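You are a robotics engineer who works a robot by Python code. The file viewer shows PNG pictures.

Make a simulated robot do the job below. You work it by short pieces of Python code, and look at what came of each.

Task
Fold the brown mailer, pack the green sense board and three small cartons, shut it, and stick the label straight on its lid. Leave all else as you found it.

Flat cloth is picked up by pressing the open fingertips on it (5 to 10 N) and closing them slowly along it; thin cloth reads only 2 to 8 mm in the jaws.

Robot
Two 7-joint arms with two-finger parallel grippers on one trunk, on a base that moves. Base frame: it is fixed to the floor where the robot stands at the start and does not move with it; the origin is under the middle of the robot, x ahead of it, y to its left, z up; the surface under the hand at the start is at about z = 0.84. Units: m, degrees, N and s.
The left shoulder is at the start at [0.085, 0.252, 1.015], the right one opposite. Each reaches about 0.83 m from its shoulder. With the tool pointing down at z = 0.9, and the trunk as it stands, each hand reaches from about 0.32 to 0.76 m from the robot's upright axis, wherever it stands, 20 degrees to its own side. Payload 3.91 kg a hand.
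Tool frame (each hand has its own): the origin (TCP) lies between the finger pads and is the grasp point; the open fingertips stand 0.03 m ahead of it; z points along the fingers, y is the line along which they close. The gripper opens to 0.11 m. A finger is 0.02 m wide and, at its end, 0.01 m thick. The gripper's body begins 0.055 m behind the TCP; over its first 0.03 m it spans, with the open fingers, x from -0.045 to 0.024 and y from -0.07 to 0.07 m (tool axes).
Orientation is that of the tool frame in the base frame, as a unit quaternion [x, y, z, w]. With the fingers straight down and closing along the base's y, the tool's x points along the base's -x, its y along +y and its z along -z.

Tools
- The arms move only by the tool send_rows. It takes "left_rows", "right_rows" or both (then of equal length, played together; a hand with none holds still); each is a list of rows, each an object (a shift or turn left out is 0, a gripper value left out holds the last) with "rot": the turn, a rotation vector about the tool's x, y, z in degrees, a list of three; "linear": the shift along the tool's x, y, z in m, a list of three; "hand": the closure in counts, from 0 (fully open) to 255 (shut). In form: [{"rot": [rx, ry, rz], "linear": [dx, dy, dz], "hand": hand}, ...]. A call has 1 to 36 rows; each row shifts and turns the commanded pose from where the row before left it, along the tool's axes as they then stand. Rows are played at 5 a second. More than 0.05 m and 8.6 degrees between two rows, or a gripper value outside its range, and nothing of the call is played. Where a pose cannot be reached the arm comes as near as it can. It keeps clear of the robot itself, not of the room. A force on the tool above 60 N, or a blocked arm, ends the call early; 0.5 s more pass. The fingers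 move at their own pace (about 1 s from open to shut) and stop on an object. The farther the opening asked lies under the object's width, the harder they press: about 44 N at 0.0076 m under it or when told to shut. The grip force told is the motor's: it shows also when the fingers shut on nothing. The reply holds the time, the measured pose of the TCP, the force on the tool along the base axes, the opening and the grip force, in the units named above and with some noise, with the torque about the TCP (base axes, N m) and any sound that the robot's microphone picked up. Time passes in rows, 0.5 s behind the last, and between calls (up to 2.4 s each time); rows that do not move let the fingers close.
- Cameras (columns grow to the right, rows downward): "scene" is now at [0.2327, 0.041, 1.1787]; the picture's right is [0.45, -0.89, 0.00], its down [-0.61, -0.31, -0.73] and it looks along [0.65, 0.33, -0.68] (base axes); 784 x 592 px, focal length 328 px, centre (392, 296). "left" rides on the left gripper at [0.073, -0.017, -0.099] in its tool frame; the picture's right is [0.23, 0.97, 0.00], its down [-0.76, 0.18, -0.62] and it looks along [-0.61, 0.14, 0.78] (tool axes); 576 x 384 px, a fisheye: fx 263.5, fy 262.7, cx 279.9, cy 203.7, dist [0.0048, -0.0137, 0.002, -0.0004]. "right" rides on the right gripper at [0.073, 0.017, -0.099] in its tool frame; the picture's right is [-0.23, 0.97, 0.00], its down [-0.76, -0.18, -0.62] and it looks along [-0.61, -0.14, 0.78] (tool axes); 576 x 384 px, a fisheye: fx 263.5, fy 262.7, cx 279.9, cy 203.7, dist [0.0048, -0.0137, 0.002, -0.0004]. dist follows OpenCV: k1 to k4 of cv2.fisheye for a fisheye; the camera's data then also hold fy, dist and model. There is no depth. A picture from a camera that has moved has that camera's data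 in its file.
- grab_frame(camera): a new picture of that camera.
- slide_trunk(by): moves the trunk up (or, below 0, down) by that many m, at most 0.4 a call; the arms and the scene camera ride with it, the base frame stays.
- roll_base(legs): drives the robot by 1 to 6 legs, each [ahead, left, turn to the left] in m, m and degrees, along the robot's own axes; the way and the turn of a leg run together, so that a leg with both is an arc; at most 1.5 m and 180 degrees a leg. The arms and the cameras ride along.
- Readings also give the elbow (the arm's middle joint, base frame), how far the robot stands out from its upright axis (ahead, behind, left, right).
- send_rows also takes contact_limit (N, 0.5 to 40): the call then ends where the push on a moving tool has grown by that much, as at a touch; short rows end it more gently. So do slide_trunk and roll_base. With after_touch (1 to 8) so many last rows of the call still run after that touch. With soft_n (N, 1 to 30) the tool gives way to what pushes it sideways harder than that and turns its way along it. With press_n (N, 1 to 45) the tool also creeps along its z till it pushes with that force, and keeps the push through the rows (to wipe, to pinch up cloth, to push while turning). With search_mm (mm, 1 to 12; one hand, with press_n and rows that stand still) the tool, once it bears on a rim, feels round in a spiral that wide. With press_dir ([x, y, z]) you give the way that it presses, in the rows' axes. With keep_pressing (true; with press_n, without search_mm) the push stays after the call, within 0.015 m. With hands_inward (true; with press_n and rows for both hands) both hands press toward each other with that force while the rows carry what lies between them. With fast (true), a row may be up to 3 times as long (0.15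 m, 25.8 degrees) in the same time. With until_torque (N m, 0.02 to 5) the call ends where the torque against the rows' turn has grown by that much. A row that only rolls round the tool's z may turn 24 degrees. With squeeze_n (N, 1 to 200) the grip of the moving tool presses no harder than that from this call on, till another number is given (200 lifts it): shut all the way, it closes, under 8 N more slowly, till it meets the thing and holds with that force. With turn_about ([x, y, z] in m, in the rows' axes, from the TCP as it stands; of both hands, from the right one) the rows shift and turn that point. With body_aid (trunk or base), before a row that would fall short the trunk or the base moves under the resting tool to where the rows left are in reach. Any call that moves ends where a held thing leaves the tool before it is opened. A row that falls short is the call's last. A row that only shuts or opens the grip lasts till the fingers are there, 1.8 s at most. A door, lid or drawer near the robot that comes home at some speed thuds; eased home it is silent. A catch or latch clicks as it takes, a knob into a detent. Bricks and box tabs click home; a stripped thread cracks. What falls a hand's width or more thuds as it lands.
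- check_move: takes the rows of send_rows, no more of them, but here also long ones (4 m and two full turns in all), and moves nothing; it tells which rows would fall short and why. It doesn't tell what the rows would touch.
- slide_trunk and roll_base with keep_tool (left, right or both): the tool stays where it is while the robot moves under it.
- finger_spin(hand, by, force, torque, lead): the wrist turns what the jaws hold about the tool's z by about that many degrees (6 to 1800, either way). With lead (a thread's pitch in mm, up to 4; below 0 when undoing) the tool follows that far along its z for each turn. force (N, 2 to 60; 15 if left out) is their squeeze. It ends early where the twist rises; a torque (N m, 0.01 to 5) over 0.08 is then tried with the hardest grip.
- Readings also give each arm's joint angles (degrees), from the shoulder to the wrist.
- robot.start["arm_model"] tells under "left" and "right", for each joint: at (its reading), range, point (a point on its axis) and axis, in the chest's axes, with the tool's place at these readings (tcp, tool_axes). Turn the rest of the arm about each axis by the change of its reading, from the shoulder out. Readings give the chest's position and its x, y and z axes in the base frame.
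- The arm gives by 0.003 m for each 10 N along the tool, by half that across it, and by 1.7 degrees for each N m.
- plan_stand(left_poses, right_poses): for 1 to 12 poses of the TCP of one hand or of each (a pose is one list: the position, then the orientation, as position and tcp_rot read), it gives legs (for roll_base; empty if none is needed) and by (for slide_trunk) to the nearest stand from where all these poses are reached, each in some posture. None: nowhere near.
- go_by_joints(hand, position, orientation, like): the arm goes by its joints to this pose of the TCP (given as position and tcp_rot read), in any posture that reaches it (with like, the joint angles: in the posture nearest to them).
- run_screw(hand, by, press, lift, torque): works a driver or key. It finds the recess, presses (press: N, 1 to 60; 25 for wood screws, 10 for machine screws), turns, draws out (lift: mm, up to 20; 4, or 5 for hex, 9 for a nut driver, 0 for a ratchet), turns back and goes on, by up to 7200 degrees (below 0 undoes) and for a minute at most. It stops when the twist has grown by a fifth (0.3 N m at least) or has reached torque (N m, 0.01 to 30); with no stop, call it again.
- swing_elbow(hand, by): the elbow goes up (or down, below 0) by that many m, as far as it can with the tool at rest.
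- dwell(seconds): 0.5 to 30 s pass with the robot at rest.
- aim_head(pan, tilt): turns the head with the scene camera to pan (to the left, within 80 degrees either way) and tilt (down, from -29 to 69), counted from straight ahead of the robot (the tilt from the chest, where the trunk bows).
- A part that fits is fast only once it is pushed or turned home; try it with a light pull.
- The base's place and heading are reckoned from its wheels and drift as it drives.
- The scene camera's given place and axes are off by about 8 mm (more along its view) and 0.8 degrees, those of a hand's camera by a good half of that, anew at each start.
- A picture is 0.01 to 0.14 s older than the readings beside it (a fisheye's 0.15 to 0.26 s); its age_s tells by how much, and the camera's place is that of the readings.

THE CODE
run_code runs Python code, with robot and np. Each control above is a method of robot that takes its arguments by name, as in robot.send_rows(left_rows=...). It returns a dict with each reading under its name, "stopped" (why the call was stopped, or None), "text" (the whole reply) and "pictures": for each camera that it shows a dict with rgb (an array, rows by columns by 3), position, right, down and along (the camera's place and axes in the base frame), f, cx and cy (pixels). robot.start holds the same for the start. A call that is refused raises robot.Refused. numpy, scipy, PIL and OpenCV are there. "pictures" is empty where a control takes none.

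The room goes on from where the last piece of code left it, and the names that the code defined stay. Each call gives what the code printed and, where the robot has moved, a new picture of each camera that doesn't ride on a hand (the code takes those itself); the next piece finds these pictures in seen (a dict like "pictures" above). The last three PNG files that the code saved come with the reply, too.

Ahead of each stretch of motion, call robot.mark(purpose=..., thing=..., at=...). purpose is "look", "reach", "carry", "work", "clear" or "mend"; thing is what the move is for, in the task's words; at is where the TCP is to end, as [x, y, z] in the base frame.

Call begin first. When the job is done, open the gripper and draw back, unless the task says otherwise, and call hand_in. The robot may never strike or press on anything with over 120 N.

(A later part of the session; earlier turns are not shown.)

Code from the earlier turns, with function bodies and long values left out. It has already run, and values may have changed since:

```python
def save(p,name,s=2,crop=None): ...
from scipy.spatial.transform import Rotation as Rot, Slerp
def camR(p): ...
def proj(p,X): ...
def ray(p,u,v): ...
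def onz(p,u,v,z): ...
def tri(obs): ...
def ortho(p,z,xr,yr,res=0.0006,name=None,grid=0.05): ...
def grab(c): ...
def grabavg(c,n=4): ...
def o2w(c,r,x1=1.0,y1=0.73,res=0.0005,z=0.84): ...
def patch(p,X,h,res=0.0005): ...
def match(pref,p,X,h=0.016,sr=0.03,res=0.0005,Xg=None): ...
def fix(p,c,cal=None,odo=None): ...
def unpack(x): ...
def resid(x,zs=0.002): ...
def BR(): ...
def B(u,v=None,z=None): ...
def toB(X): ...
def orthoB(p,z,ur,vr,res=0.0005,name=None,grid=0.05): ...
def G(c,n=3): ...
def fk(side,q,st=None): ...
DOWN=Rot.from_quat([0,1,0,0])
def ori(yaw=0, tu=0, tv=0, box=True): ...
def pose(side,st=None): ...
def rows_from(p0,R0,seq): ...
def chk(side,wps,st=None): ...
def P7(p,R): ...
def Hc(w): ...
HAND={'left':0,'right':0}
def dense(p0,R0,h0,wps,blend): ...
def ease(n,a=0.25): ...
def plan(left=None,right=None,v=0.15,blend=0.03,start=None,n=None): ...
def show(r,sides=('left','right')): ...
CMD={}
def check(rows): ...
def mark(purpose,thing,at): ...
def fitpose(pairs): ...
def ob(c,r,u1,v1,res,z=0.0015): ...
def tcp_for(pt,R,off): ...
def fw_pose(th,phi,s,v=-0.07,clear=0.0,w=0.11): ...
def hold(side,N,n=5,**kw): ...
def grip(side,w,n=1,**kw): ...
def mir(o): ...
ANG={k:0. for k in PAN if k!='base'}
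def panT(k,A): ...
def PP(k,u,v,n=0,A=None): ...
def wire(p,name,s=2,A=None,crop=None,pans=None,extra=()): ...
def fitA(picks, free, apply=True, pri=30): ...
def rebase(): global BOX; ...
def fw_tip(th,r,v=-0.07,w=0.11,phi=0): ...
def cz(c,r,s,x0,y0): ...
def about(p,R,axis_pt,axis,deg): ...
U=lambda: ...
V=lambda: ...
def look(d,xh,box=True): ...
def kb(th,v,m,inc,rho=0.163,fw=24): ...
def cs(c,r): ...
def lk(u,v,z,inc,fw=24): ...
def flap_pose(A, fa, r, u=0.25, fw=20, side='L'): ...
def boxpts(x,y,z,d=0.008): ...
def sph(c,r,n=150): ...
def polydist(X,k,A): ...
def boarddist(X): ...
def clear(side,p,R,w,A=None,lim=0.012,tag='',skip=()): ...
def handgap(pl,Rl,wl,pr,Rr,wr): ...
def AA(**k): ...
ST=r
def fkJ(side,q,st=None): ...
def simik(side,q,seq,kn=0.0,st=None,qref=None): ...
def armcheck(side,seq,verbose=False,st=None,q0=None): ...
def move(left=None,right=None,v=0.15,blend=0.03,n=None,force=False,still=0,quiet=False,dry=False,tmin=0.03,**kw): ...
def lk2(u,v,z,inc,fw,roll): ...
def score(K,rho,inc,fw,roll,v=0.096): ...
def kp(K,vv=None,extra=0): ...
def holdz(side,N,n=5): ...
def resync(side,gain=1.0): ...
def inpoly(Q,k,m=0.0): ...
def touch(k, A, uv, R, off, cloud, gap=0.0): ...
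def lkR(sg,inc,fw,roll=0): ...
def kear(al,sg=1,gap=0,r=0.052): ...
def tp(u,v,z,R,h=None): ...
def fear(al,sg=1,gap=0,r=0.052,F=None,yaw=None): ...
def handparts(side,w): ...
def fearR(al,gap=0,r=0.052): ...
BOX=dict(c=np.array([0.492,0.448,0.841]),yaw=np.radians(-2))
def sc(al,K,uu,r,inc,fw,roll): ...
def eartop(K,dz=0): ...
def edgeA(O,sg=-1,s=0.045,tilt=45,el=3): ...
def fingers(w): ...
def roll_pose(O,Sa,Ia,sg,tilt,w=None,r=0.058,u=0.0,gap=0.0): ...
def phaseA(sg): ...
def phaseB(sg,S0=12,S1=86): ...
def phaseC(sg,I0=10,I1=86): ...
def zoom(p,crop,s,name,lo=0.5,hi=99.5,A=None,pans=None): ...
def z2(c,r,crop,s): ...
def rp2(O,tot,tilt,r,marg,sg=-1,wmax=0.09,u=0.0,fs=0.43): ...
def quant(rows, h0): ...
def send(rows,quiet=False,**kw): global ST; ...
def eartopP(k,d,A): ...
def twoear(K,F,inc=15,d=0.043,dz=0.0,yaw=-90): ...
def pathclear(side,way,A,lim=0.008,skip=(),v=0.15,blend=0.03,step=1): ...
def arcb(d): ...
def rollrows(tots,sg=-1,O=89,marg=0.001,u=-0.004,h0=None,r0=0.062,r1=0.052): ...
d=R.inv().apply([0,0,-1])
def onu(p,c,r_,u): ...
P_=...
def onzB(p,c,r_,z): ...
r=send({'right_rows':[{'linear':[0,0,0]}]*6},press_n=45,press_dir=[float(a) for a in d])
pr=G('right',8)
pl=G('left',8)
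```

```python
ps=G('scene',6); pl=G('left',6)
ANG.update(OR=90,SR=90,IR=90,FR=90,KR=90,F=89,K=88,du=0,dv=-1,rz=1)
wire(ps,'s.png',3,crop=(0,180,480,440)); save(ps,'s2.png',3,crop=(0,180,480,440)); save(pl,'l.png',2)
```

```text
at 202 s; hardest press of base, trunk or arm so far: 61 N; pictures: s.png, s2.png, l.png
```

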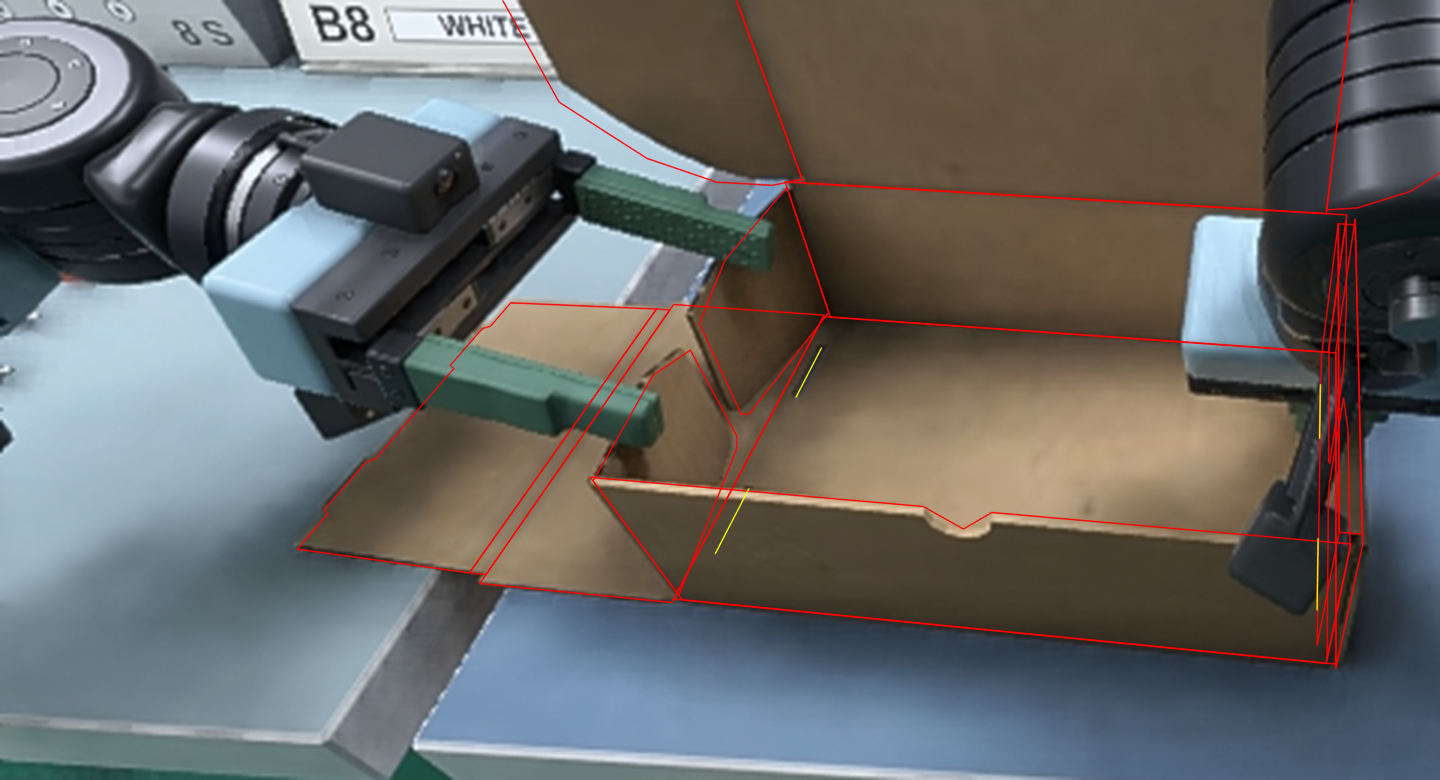

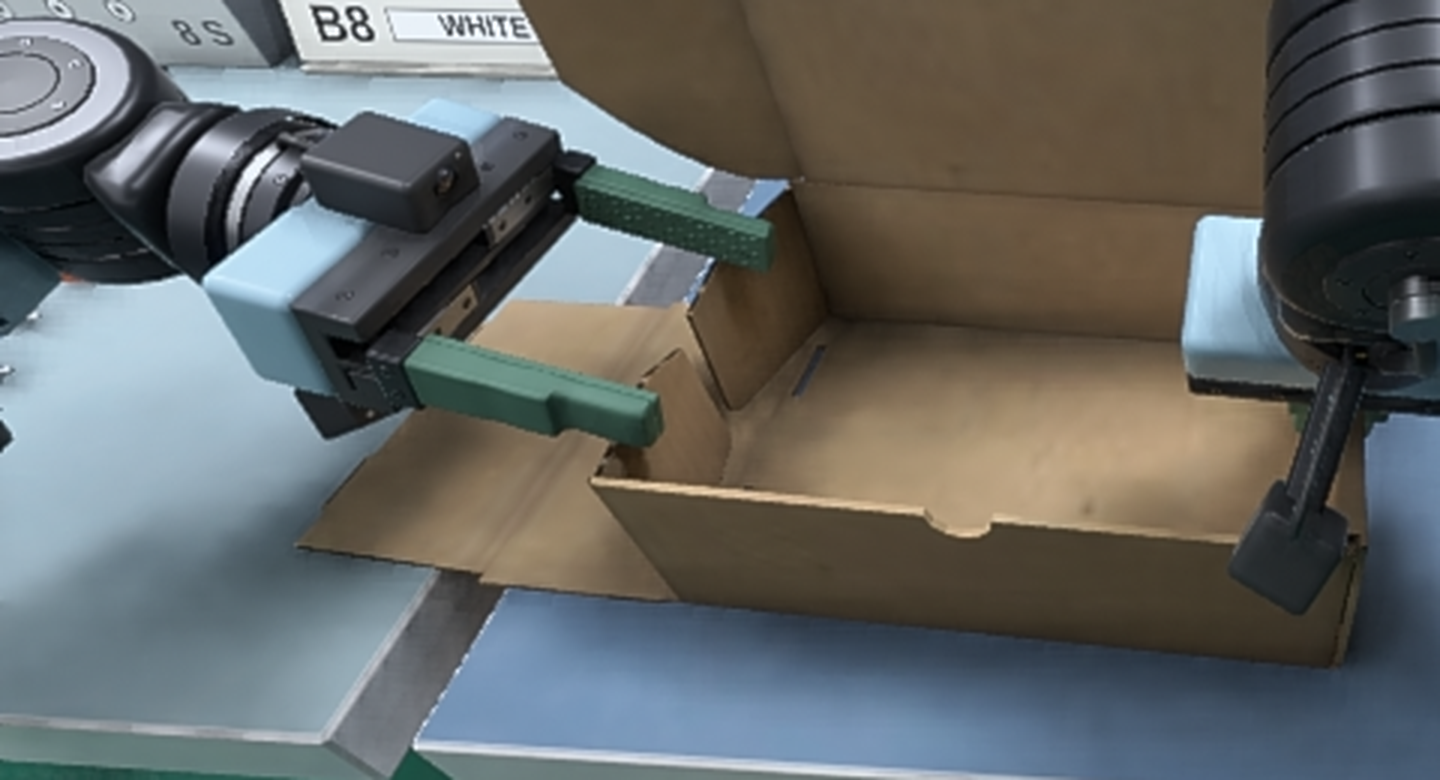

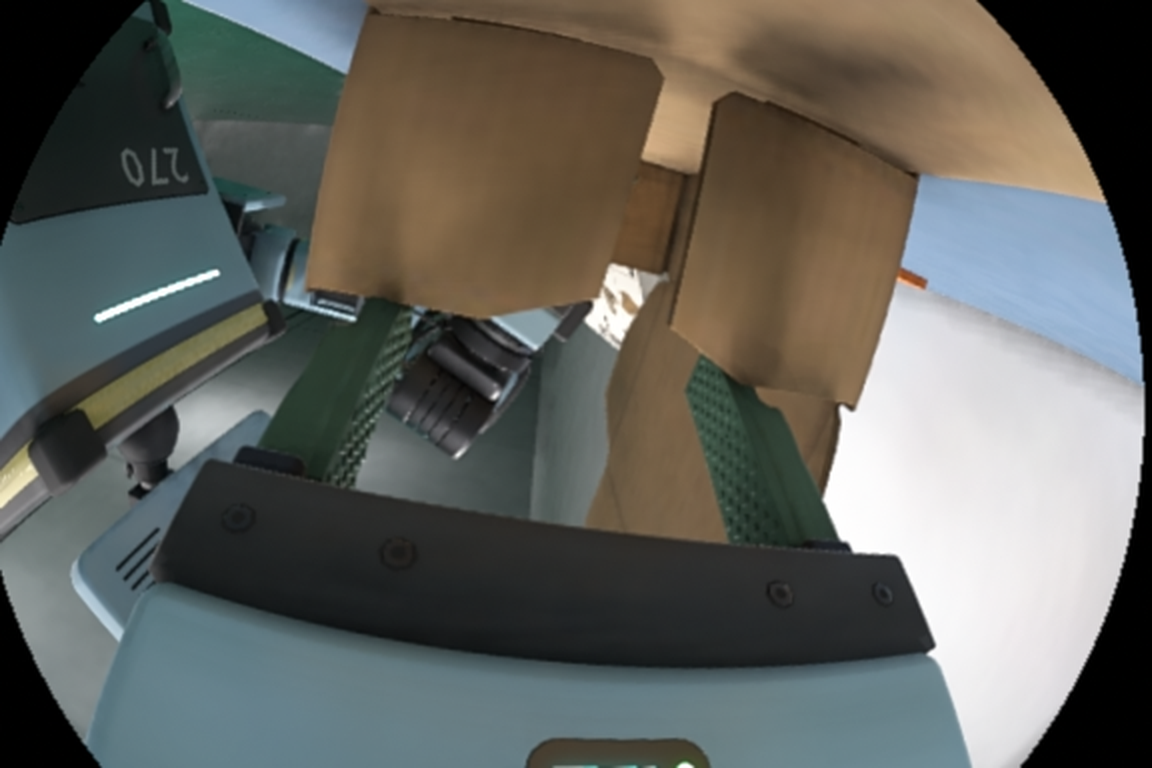

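```python
rebase(); print(BOX,{k:ANG[k] for k in('du','dv','rz')})
def orp(tilt,pitch,sg): return BR()*Rot.from_euler('x',-sg*tilt,degrees=True)*Rot.from_euler('y',-pitch,degrees=True)*DOWN
def roll2(O,Sa,Ia,sg,tilt,pitch,w=None,r=0.058,u=0.03,gap=0.0):
    sd='L' if sg>0 else 'R'; A=AA(**{'O'+sd:O,'S'+sd:Sa,'I'+sd:Ia}); R=orp(tilt,pitch,sg)
    def at(w):
        fp,fm=fingers(w); fi,fo=(fm,fp) if sg>0 else (fp,fm)
        p,_=touch('I'+sd,A,(u,sg*(0.211+r)),R,[0,-sg*(w/2+0.004),0.03],fi,gap)
        Rp,t=panT('O'+sd,A); Q=(p+R.apply(fo)-t)@Rp; ins=inpoly(Q,'O'+sd)
        return p,(Q[ins,2].max()+0.001 if ins.any() else -1)
    if w is None:
        w=0.07
        for i in range(14):
            p,pen=at(w)
            if pen<-0.5: w-=0.004; continue
            w=float(np.clip(w+pen/np.cos(np.radians(tilt)),0.003,0.11))
    return at(w)[0],R,Hc(w),A,w
def edge2(O,sg,s,tilt,pitch,el,u=0.005,A0=None):
    sd='L' if sg>0 else 'R'; A=dict(A0 or ANG); A.update({'O'+sd:O,'S'+sd:el,'I'+sd:el}); R=orp(tilt,pitch,sg)
    return tcp_for(PP('I'+sd,u,sg*0.287,-0.001,A),R,[0,-sg*0.016,0.03-s]),R,255,A,0.0
ANG.update(F=85,K=84,FL=83,KL=81,DL=38)
PA=[edge2(O,1,np.interp(O,[15,42],[0.045,0.038]),45,12,np.interp(O,[15,42],[8,5])) for O in range(19,43,5)]
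for O in range(48,91,6):
    PA.append(roll2(O,5,5,1,np.interp(O,[48,90],[45,30]),np.interp(O,[48,90],[12,24]),np.interp(O,[48,90],[0,0.080]),np.interp(O,[48,90],[0.046,0.060]),np.interp(O,[48,90],[0.015,0.03])))
for tot,O in [(20,90),(30,90),(40,90),(50,89),(60,88),(68,86)]:
    PA.append(roll2(O,tot/2,tot/2,1,30,np.interp(tot,[10,50],[24,27]),0.080,0.060,0.033))
for x in PA: clear('left',x[0],x[1],x[4],x[3],0.015,f"{x[3]['OL']:.0f}/{x[3]['SL']*2:.0f} {toB(x[0]).round(3)}",skip=('IL',))
for c,r_ in [(35,255),(25,269),(6,286),(3,305)]: print(toB(onz(ps,c,r_,0.846)).round(3))
```

```text
BOX [0.494  0.4482 0.841 ] -1.0
{'c': array([0.494 , 0.4482, 0.841 ]), 'yaw': np.float64(-0.017453292519943295)} {'du': 0, 'dv': 0, 'rz': 0}
19/15 [0.008 0.271 0.051] left clear
24/14 [0.008 0.266 0.062] left clear
29/13 [0.007 0.261 0.074] left clear
34/12 [0.007 0.254 0.085] left clear
39/11 [0.007 0.247 0.095] left clear
48/10 [0.009 0.236 0.118] left clear
54/10 [0.01  0.23  0.125] left clear
60/10 [0.011 0.222 0.132] left clear
66/10 [0.013 0.214 0.137] left clear
72/10 [0.014 0.205 0.142] left clear
78/10 [0.015 0.195 0.145] left clear
84/10 [0.016 0.185 0.148] left clear
90/10 [0.018 0.174 0.149] left clear
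90/20 [0.02  0.163 0.147] left clear
90/30 [0.02  0.152 0.144] left body/DL 14
90/40 [0.02  0.142 0.138] left body/DL 13
89/50 [0.019 0.135 0.131] left body/DL 13
88/60 [0.019 0.129 0.123] left body/DL 13
86/68 [0.019 0.128 0.118] left f+/KL 15, body/DL 13
[0.105 0.542 0.005]
[0.071 0.526 0.005]
[0.033 0.52  0.005]
[-0.002  0.487  0.005]
at 202 s; hardest press of base, trunk or arm so far: 61 N; pictures: none, as the robot has not moved
```

```python
resync('left'); p0,R0=CMD['left']; b0=toB(p0); print(b0)
Rpre=orp(45,12,1); ppre=B(0.008,0.329,0.046)
from scipy.spatial.transform import Slerp
sl=Slerp([0,1],Rot.concatenate([R0,Rpre]))
wayL=[(B(b0[0],b0[1]+0.004,b0[2]+0.018),R0,HAND['left']),(B(-0.01,0.20,0.125),sl(0.2),120),(B(0.0,0.30,0.105),sl(0.75),255),(ppre,Rpre,255)]
pathclear('left',wayL,AA(F=86,K=85),0.012,v=0.2)
move(left=wayL,v=0.2,dry=True)
# whole roll path arm check
seqA=[(ppre,Rpre,255)]+[x[:3] for x in PA]
rows,seqs=plan(wayL+[x[:3] for x in PA]+[(tcp_for(B(-0.025,0.122,0.082),orp(0,27,1),[0.024,0,-0.055]),orp(0,27,1),230)],None,0.15,0.02,CMD,None)
o=simik('left',ST['left_joint angles'],seqs['left'])
for a in o[::4]+o[-1:]: print(a[0].round(0),a[1][3].round(3),round(a[2],4))
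print(armcheck('left',seqs['left'])[:2])
```

```text
[-0.0109  0.1403  0.0893]
0 [-0.011  0.143  0.099] left f+/KL 6, f+/DL 8, f-/FL 6
1 [-0.011  0.154  0.11 ] left f+/KL 11, f+/DL 8
2 [-0.01   0.176  0.117] left clear
3 [-0.01   0.2    0.124] left clear
4 [-0.008  0.217  0.122] left clear
5 [-0.007  0.234  0.118] left clear
6 [-0.005  0.251  0.115] left clear
7 [-0.003  0.267  0.112] left clear
8 [-0.002  0.284  0.108] left clear
9 [0.    0.299 0.103] left clear
10 [0.003 0.311 0.083] left clear
11 [0.005 0.32  0.065] left clear
12 [0.007 0.326 0.052] left clear
13 [0.008 0.329 0.046] left clear
  arm left table 0.064 board 0.688 q [106.  80. -69.  90. 130. -75.   8.] elbow [0.163 0.924 1.002] maxerr 0.0001
  hand-board 0.524
14 rows; every row is in reach
[ 96.  69. -59. 103. 151. -65. -75.] [0.213 0.902 0.962] 0.0
[ 99.  73. -59. 102. 152. -66. -65.] [0.196 0.912 0.979] 0.0
[102.  79. -61. 100. 149. -68. -44.] [0.167 0.922 0.998] 0.0
[106.  82. -64.  96. 142. -71. -20.] [0.154 0.926 1.007] 0.0
[107.  81. -67.  91. 133. -75.   2.] [0.158 0.925 1.005] 0.0
[109.  79. -68. 100. 126. -70.  20.] [0.173 0.921 1.004] 0.0
[121.  72. -66. 111. 109. -72.  46.] [0.209 0.909 1.023] 0.0
[122.  63. -72. 122.  86. -71.  65.] [0.255 0.886 1.02 ] 0.0
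[124.  56. -79. 124.  72. -83.  68.] [0.291 0.861 1.02 ] 0.0
[124.  53. -82. 124.  68. -87.  69.] [0.303 0.85  1.018] 0.0
(np.float64(0.06071195948442942), np.float64(0.5182564394467968))
at 202 s; hardest press of base, trunk or arm so far: 61 N; pictures: scene
```

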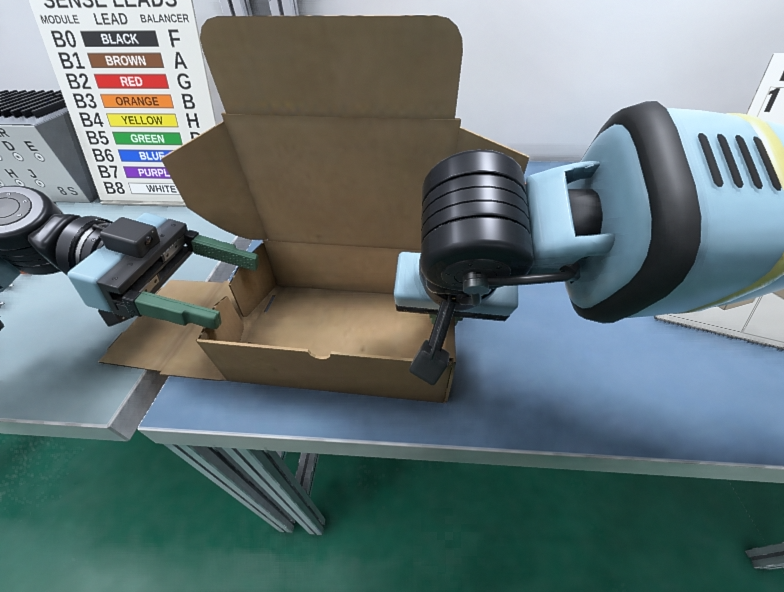

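```python
r=send({'right_rows':[{'linear':[0,0,0]}]*4},press_n=3,press_dir=[float(a) for a in d],squeeze_n=35); resync('right')
print(r['right_grip_force'])
pR,RR=CMD['right']; piv=B(0,-0.127,0)
rows,seqs=plan(wayL,None,0.2,0.03,CMD,None); n=len(rows['left_rows'])
seqR=[about(pR,RR,piv,U(),a)+(255,) for a in [0]*(n-5)+[0.8,2.6,4.8,6.4,7.0]]
rows['right_rows']=rows_from(pR,RR,seqR); print(check(rows))
mark('reach','brown mailer: left side flap',ppre)
r=send(rows); CMD['left']=(ppre,Rpre); CMD['right']=seqR[-1][:2]; RIGHT0=(pR,RR)
ps=G('scene',4); pl=G('left',4)
At=AA(rx=7,dz=15.5,dv=-1,F=86,K=85)
wire(ps,'s.png',2,A=At); wire(pl,'l.png',2,A=At)
```

```text
right p [0.5108, 0.3253, 0.8793] B [ 0.0189 -0.1226  0.0383] F [-1.6, 0.4, 3.2] T [0.03, 0.92, 0.14] w 0.0089 g 43.8 q [133.5, 18.6, -93.3, 109.9, -107.2, 88.2, -85.8]
   >> right joints allow a turn about the tool's z of: [270.0, -90.0] | hardest press of base, trunk or arm so far: 61 N | stops so far: 2, the hardest at 63 N
43.8
every row is in reach
left p [0.5129, 0.7773, 0.8856] B [0.0131 0.3293 0.0446] F [-0.3, -0.1, 0.3] T [0.03, 0.0, 0.0] w 0.0 g 34.4 q [107.1, 80.0, -69.2, 89.2, 129.8, -75.6, 7.8]
right p [0.5129, 0.3213, 0.88] B [ 0.0211 -0.1266  0.039 ] F [-3.1, 0.9, 3.9] T [-0.04, 0.65, -0.08] w 0.0089 g 44.3 q [131.7, 23.1, -91.5, 113.0, -109.0, 83.5, -84.4]
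   >> left joints allow a turn about the tool's z of: [180.0, -160.0] | right joints allow a turn about the tool's z of: [270.0, -90.0] | hardest press of base, trunk or arm so far: 61 N | stops so far: 2, the hardest at 63 N
at 206 s; hardest press of base, trunk or arm so far: 61 N; pictures: scene, s.png, l.png
```

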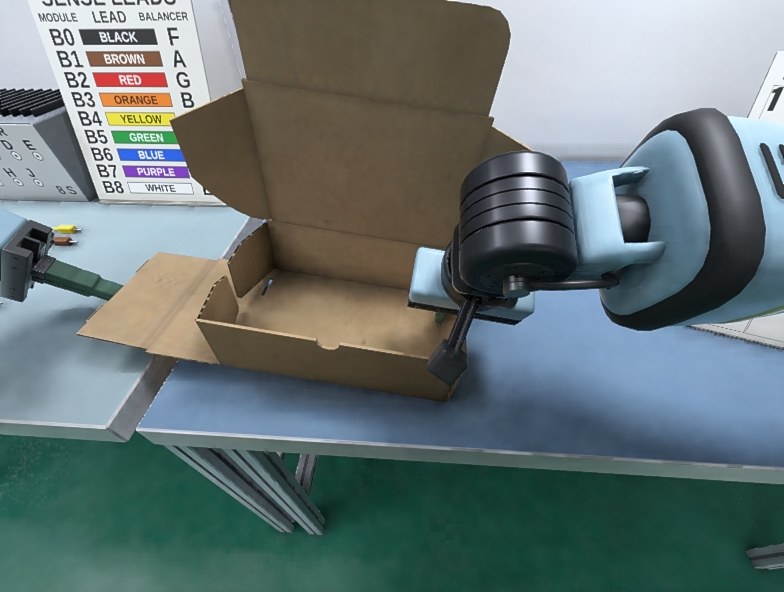

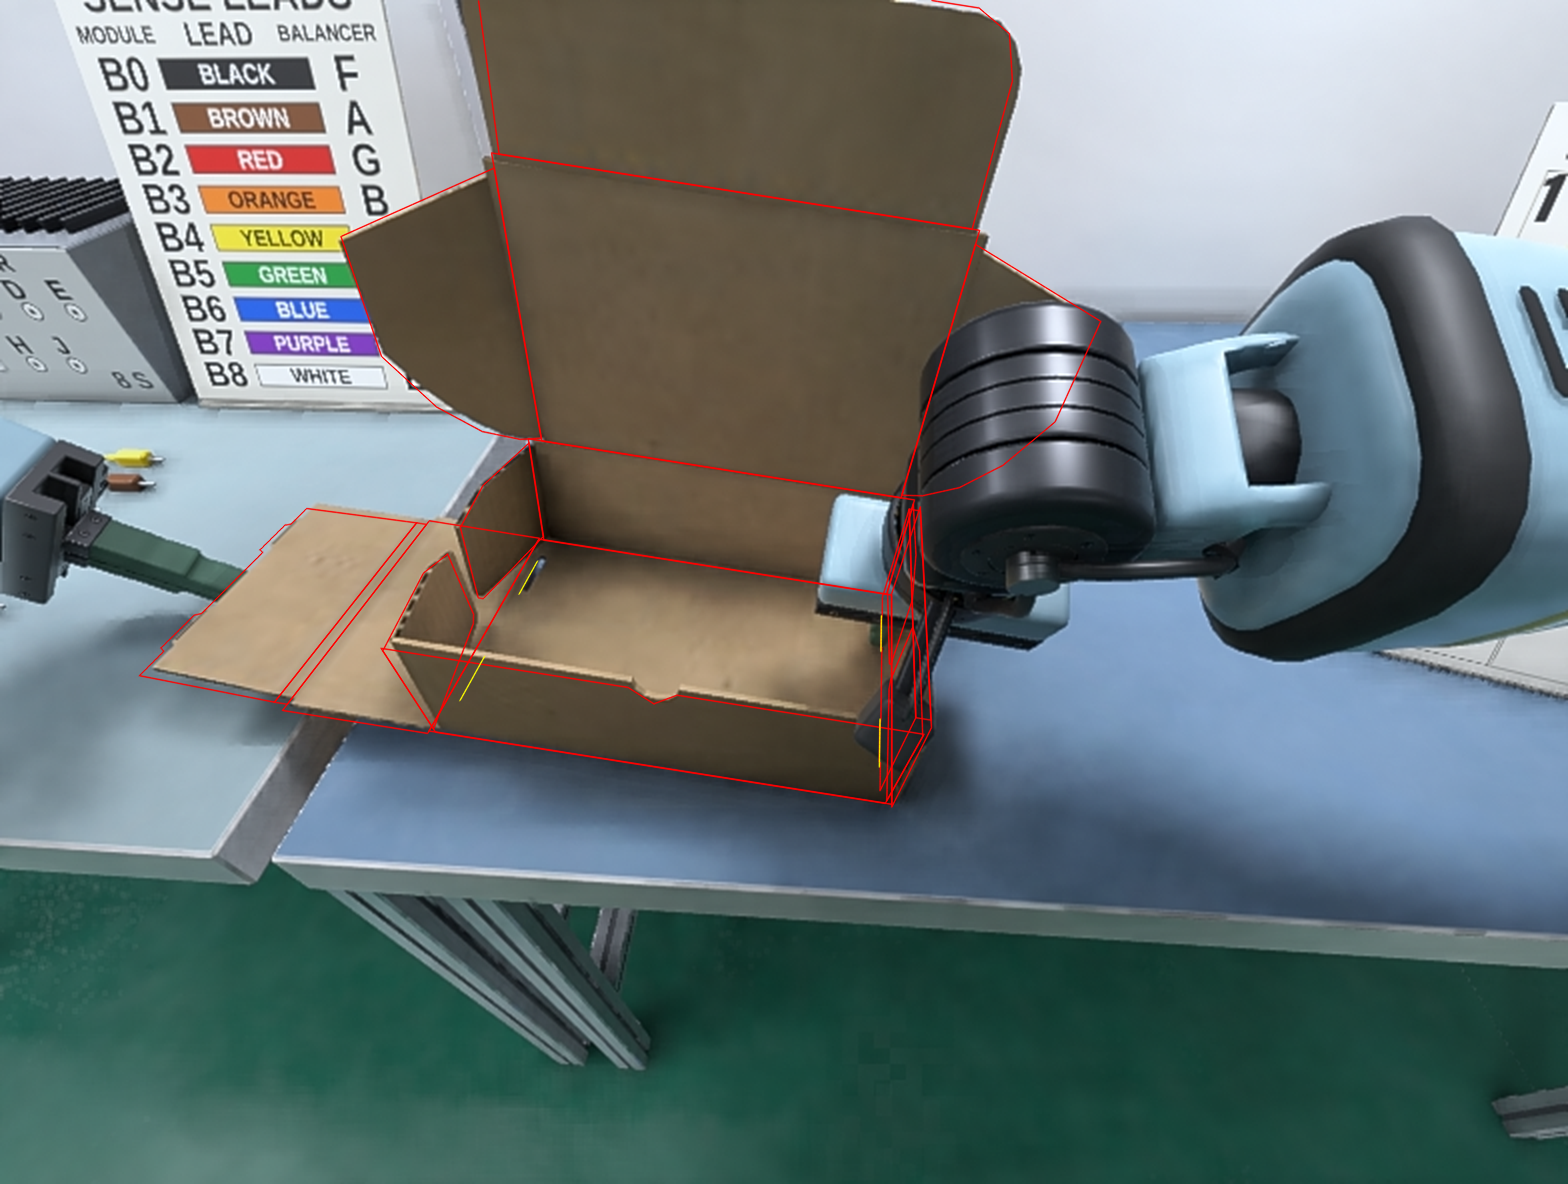

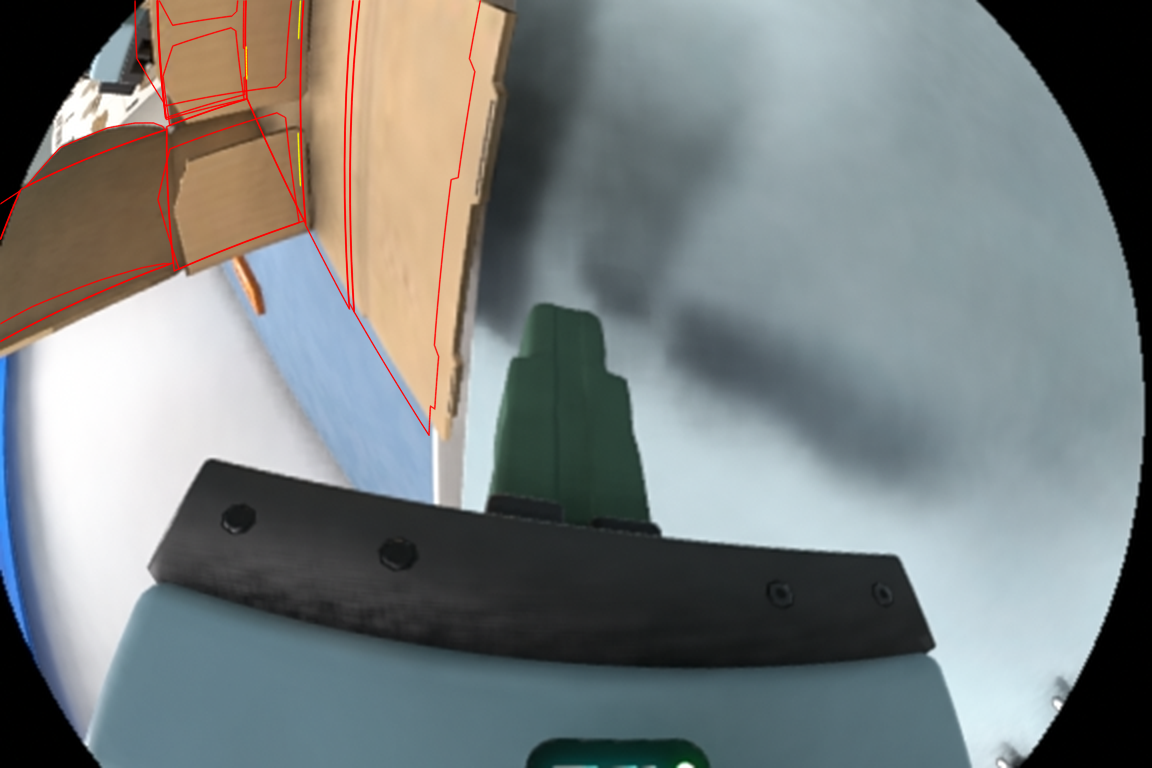

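```python
X,e=tri([(pl,445/2,437/2),(ps,310/2,505/2)]); print(toB(X).round(4),e)
print(toB(PP('IL',0.073,0.287,A=At)).round(4))
zoom(ps,(60,240,200,360),8,'s.png'); zoom(pl,(200,150,260,240),8,'l.png')
```

```text
[0.0785 0.2862 0.0467] [0.0020454974941837615, 0.0020454974941838673]
[0.073  0.2839 0.0515]
at 206 s; hardest press of base, trunk or arm so far: 61 N; pictures: s.png, l.png
```

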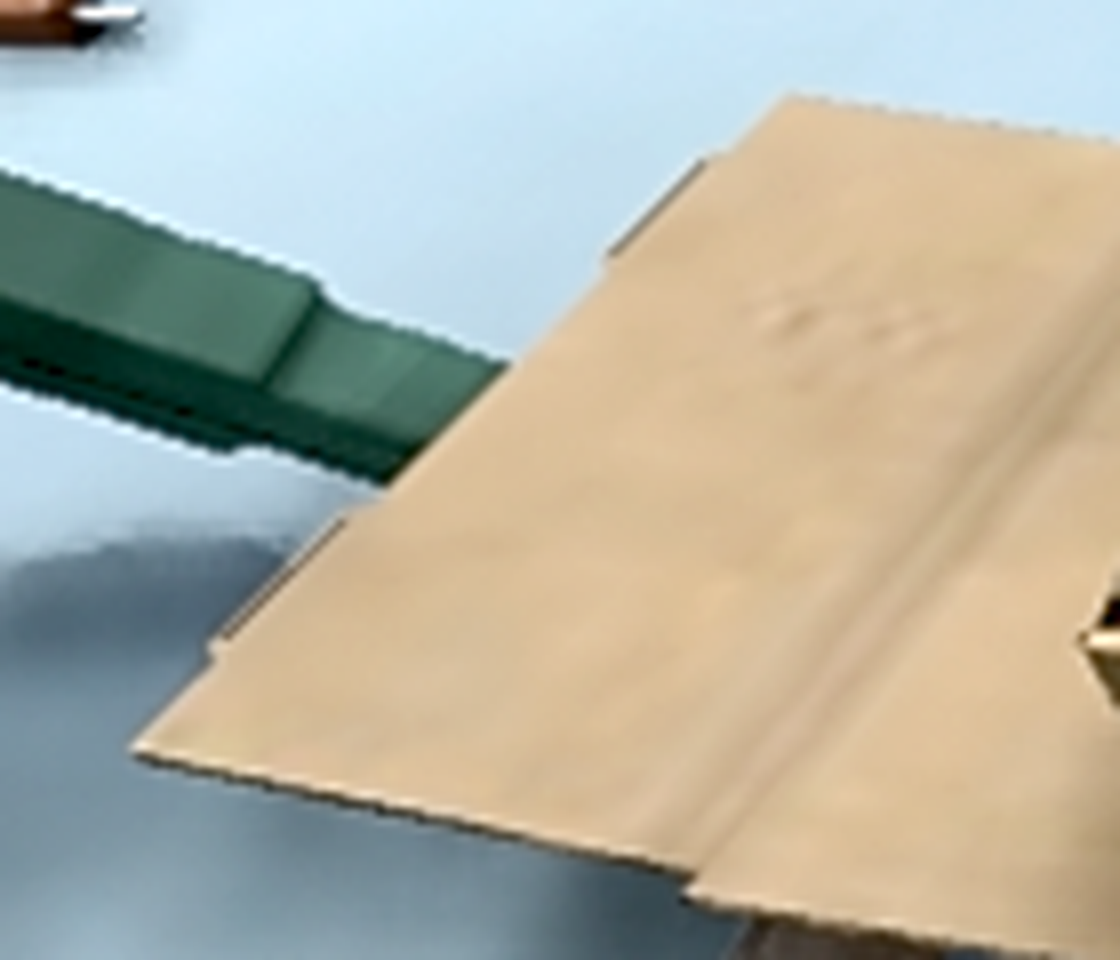

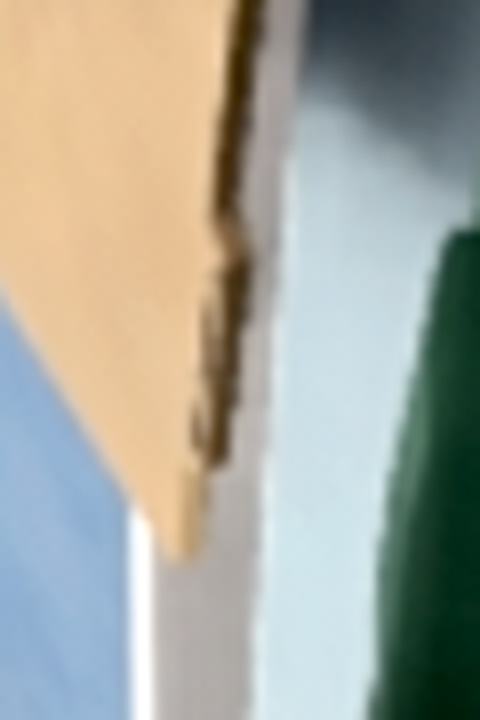

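```python
resync('left'); pl0,Rl0=CMD['left']; pR,RR=RIGHT0
L=[(B(0.011,0.326,0.043),Rpre,255),(B(0.010,0.315,0.0415),Rpre,255),(B(0.009,0.302,0.0415),Rpre,255),(B(0.008,0.291,0.042),Rpre,255)]
for f in (0.2,0.45,0.7,0.9,1.0): L.append((L[3][0]+(PA[0][0]-L[3][0])*f,Rpre,255))
angs=[8.2,9,9,9,7.5,5,2.5,0.8,0]
Rr=[about(pR,RR,piv,U(),a)+(255,) for a in angs]; Rr[-1]=(pR+[0,0,-0.002],RR,255)
st={'left':L[-1][:2]}; h=HAND['left']
rows2,seq2=plan([x[:3] for x in PA[1:]],None,0.13,0.01,st,None)
rowsL=rows_from(pl0,Rl0,L)+rows2['left_rows']; rowsR=rows_from(*CMD['right'],Rr)+[{'linear':[0,0,0]}]*len(rows2['left_rows'])
rows={'left_rows':rowsL,'right_rows':rowsR}; print(len(rowsL),check(rows)); print([x.get('hand') for x in quant(rowsL,255)])
mark('work','brown mailer: left side wall',PA[-1][0])
r=send(rows); CMD['left']=PA[-1][:2]; CMD['right']=Rr[-1][:2]
print((1e3*BR().inv().apply(pose('left')[0]-CMD['left'][0])).round(1)); resync('left',0.6)
ps=G('scene',4); pl=G('left',4); pr=G('right',4)
A=dict(PA[-1][3]); wire(ps,'s.png',3,A=A,crop=(100,150,480,440)); save(pl,'l.png',2); save(pr,'r.png',2)
```

```text
20 every row is in reach
[None, None, None, None, None, None, None, None, None, None, None, None, None, 206, 153, 100, 70, None, None, None]
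left p [0.5121, 0.5756, 0.9609] B [0.0159 0.1277 0.1199] F [-1.0, 1.3, 2.4] T [-0.14, -0.01, -0.04] w 0.0804 g 0.1 q [120.2, 65.9, -67.8, 122.5, 90.2, -67.0, 63.8]
right p [0.5127, 0.3243, 0.8805] B [ 0.0209 -0.1236  0.0395] F [2.2, -3.8, 10.0] T [-0.1, 1.24, -0.19] w 0.0088 g 43.8 q [133.2, 18.6, -93.2, 109.3, -107.0, 88.7, -85.9]
   >> left joints allow a turn about the tool's z of: [230.0, -100.0] | right joints allow a turn about the tool's z of: [270.0, -90.0] | hardest press of base, trunk or arm so far: 61 N | stops so far: 2, the hardest at 63 N
[-3.5  0.1  1.9]
at 211 s; hardest press of base, trunk or arm so far: 61 N; pictures: scene, s.png, l.png, r.png
```

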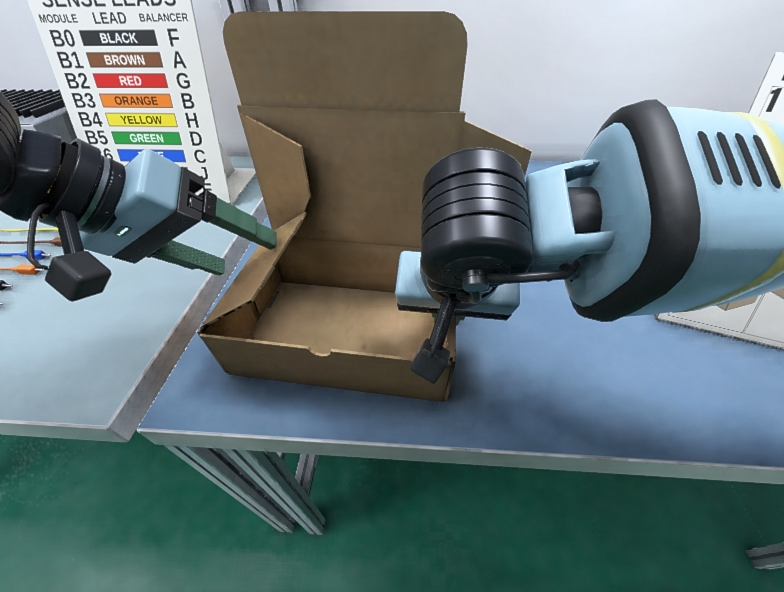

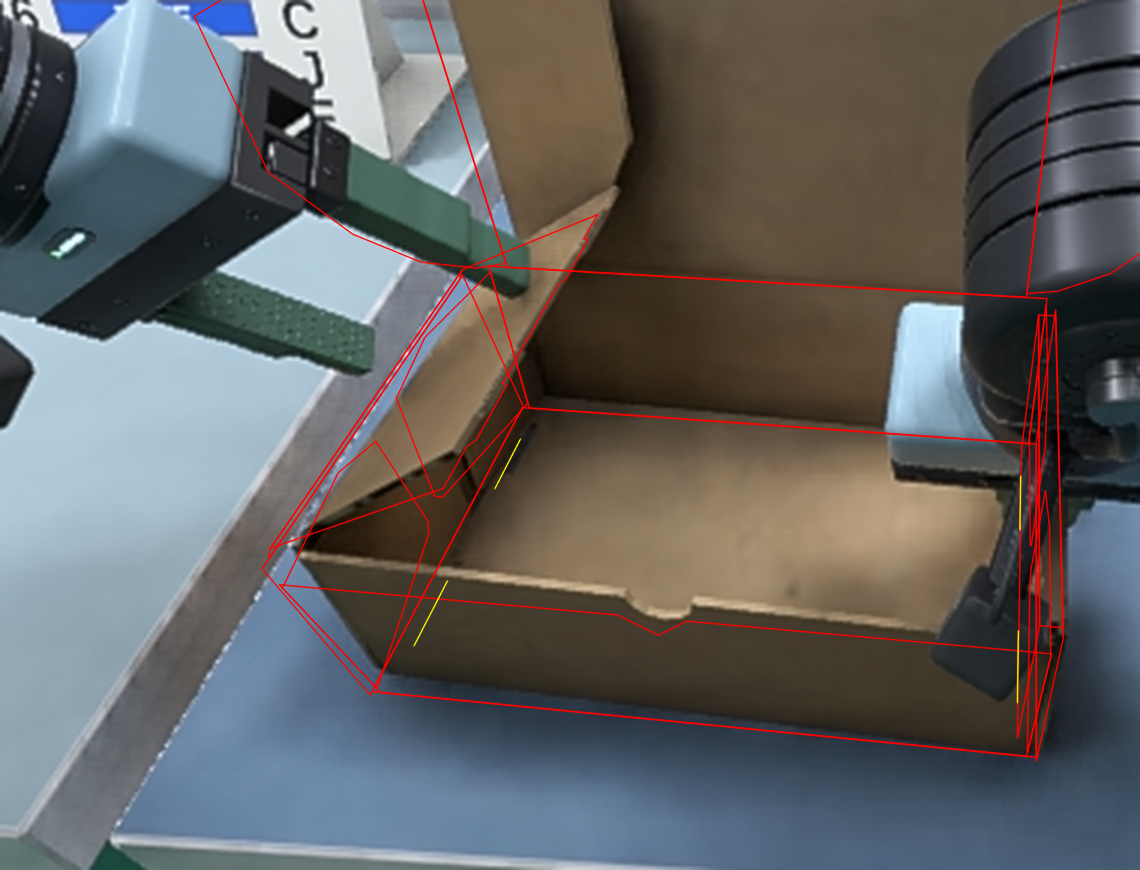

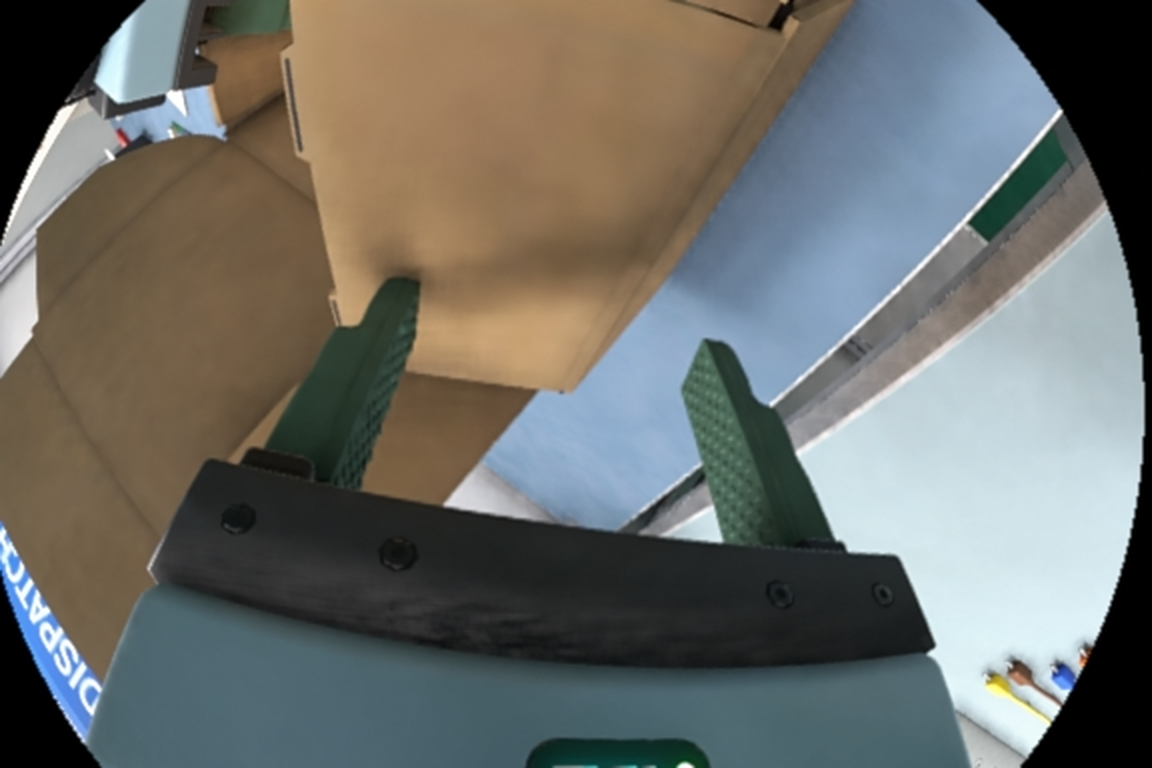

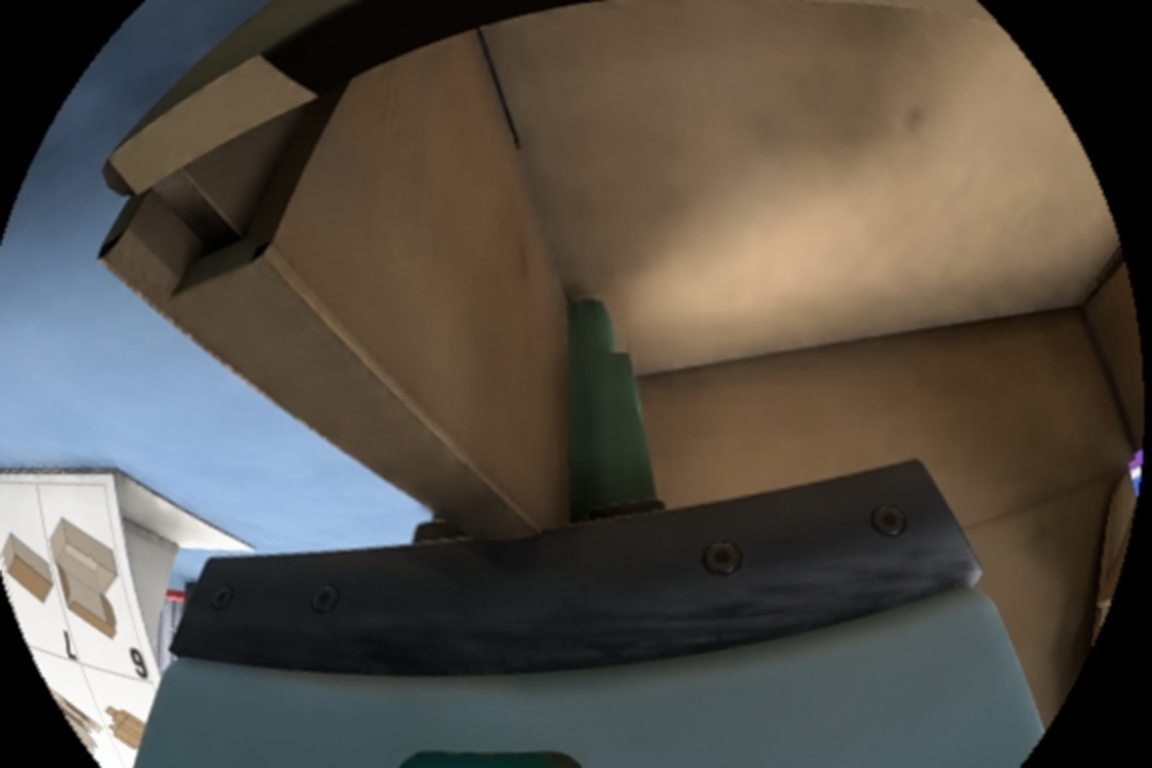

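```python
ps=G('scene',8); pl=G('left',6)
zoom(ps,(185,170,335,390),6,'s.png'); save(ps,'s2.png',2,crop=(100,0,560,440))
```

```text
at 211 s; hardest press of base, trunk or arm so far: 61 N; pictures: s.png, s2.png
```

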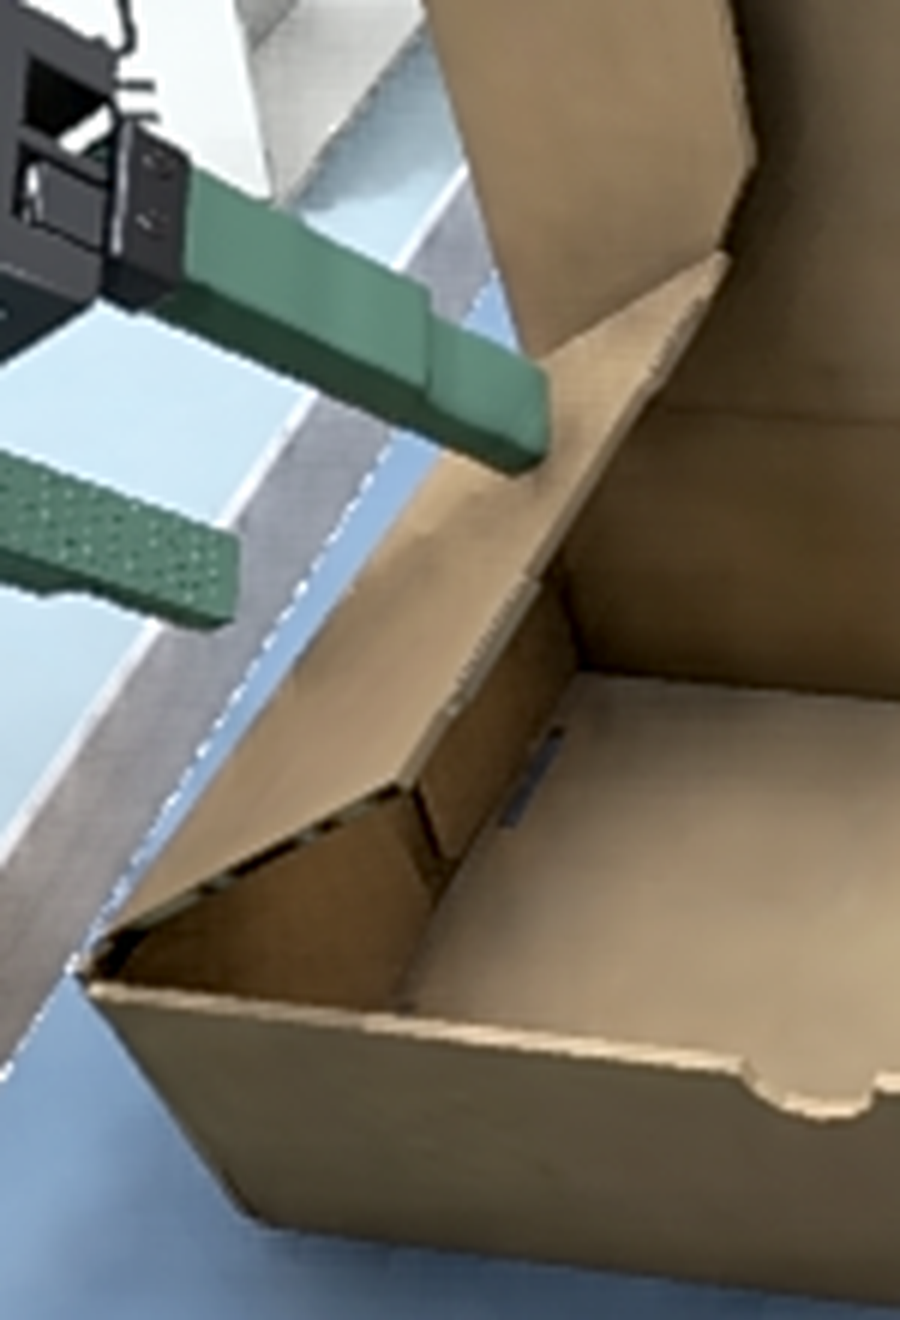

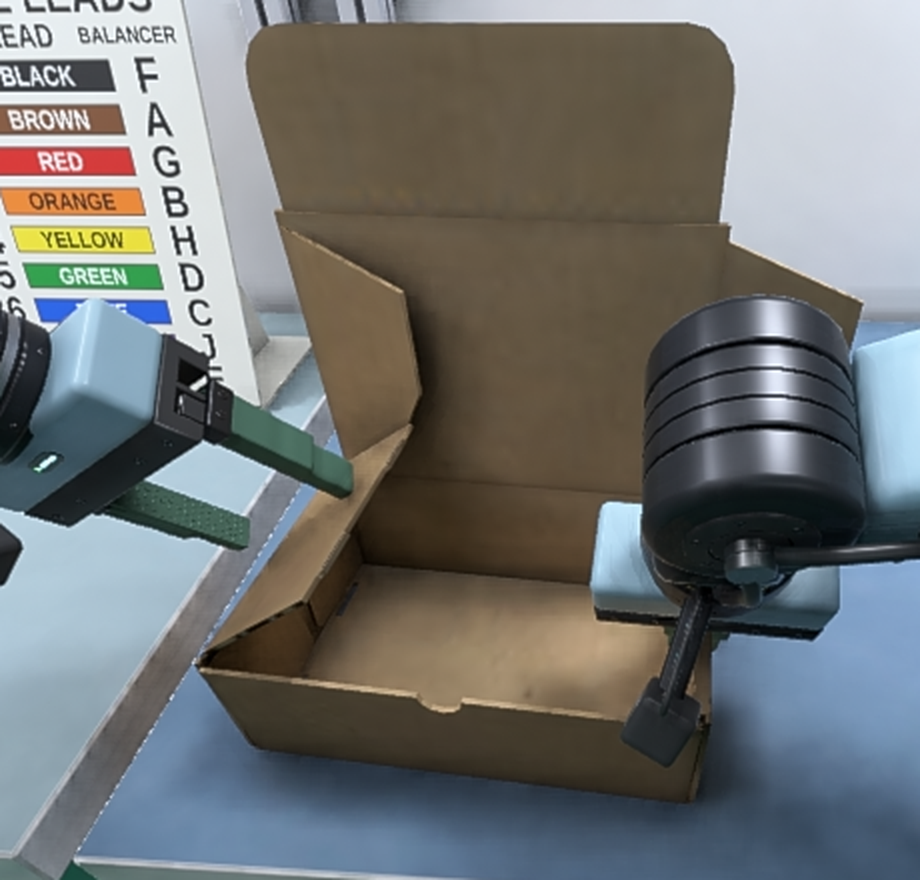

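```python
cr=(185,170,335,390)
def s2(c,r_): return (c+200,r_)
ANG.update(OL=90,SL=30,IL=35,DL=160,F=88,K=86,FL=92,KL=92)
fitA([(ps,'IL',-0.073,0.287,*z2(404,787,cr,6)),(ps,'IL',0.073,0.287,*z2(724,255,cr,6)),(ps,'F',-0.157,0.122,*z2(92,988,cr,6)),(ps,'base',-0.0785,0.1255,*z2(250,1217,cr,6)),(ps,'OL',-0.08,0.204,*z2(78,972,cr,6)),
(ps,'base',0.058,0.1185,*z2(560,730,cr,6)),(ps,'base',0.026,0.1185,*z2(508,827,cr,6)),(ps,'FL',-0.086,0.196,*z2(437,897,cr,6)),(ps,'KL',0.086,0.196,*z2(443,856,cr,6)),
(ps,'base',-0.0785,-0.1255,*s2(692,800)),(ps,'F',-0.157,-0.122,*s2(703,721)),(ps,'lid',0.311,0.1135,*s2(276,211)),(ps,'lid',0.311,-0.1135,*s2(729,225)),(ps,'DL',0.28,0.184,*s2(404,292)),(ps,'DL',0.224,0.184,*s2(419,385)),(ps,'K',0.158,0.06,*z2(670,410,cr,6)),
(pl,'OL',0.08,0.204,570,390)],['IL','SL','OL','F','K','lid','DL','FL','KL','du','dv','rz','rx'])
wire(ps,'s.png',3,crop=(150,60,480,420)); wire(pl,'l.png',2)
```

```text
{'IL': 31.4, 'SL': 25.5, 'OL': 91.1, 'F': 87.7, 'K': 85.8, 'lid': -0.1, 'DL': 164.9, 'FL': 93.1, 'KL': 91.0, 'du': 6.0, 'dv': -2.4, 'rz': -1.3, 'rx': 0.2} res px [ 0.3  0.3  0.7  1.2  1.3  0.4  0.5  0.6  0.1  0.4  0.9  0.4  1.4  0.3  5.5 16.   2.4]
at 211 s; hardest press of base, trunk or arm so far: 61 N; pictures: s.png, l.png
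```

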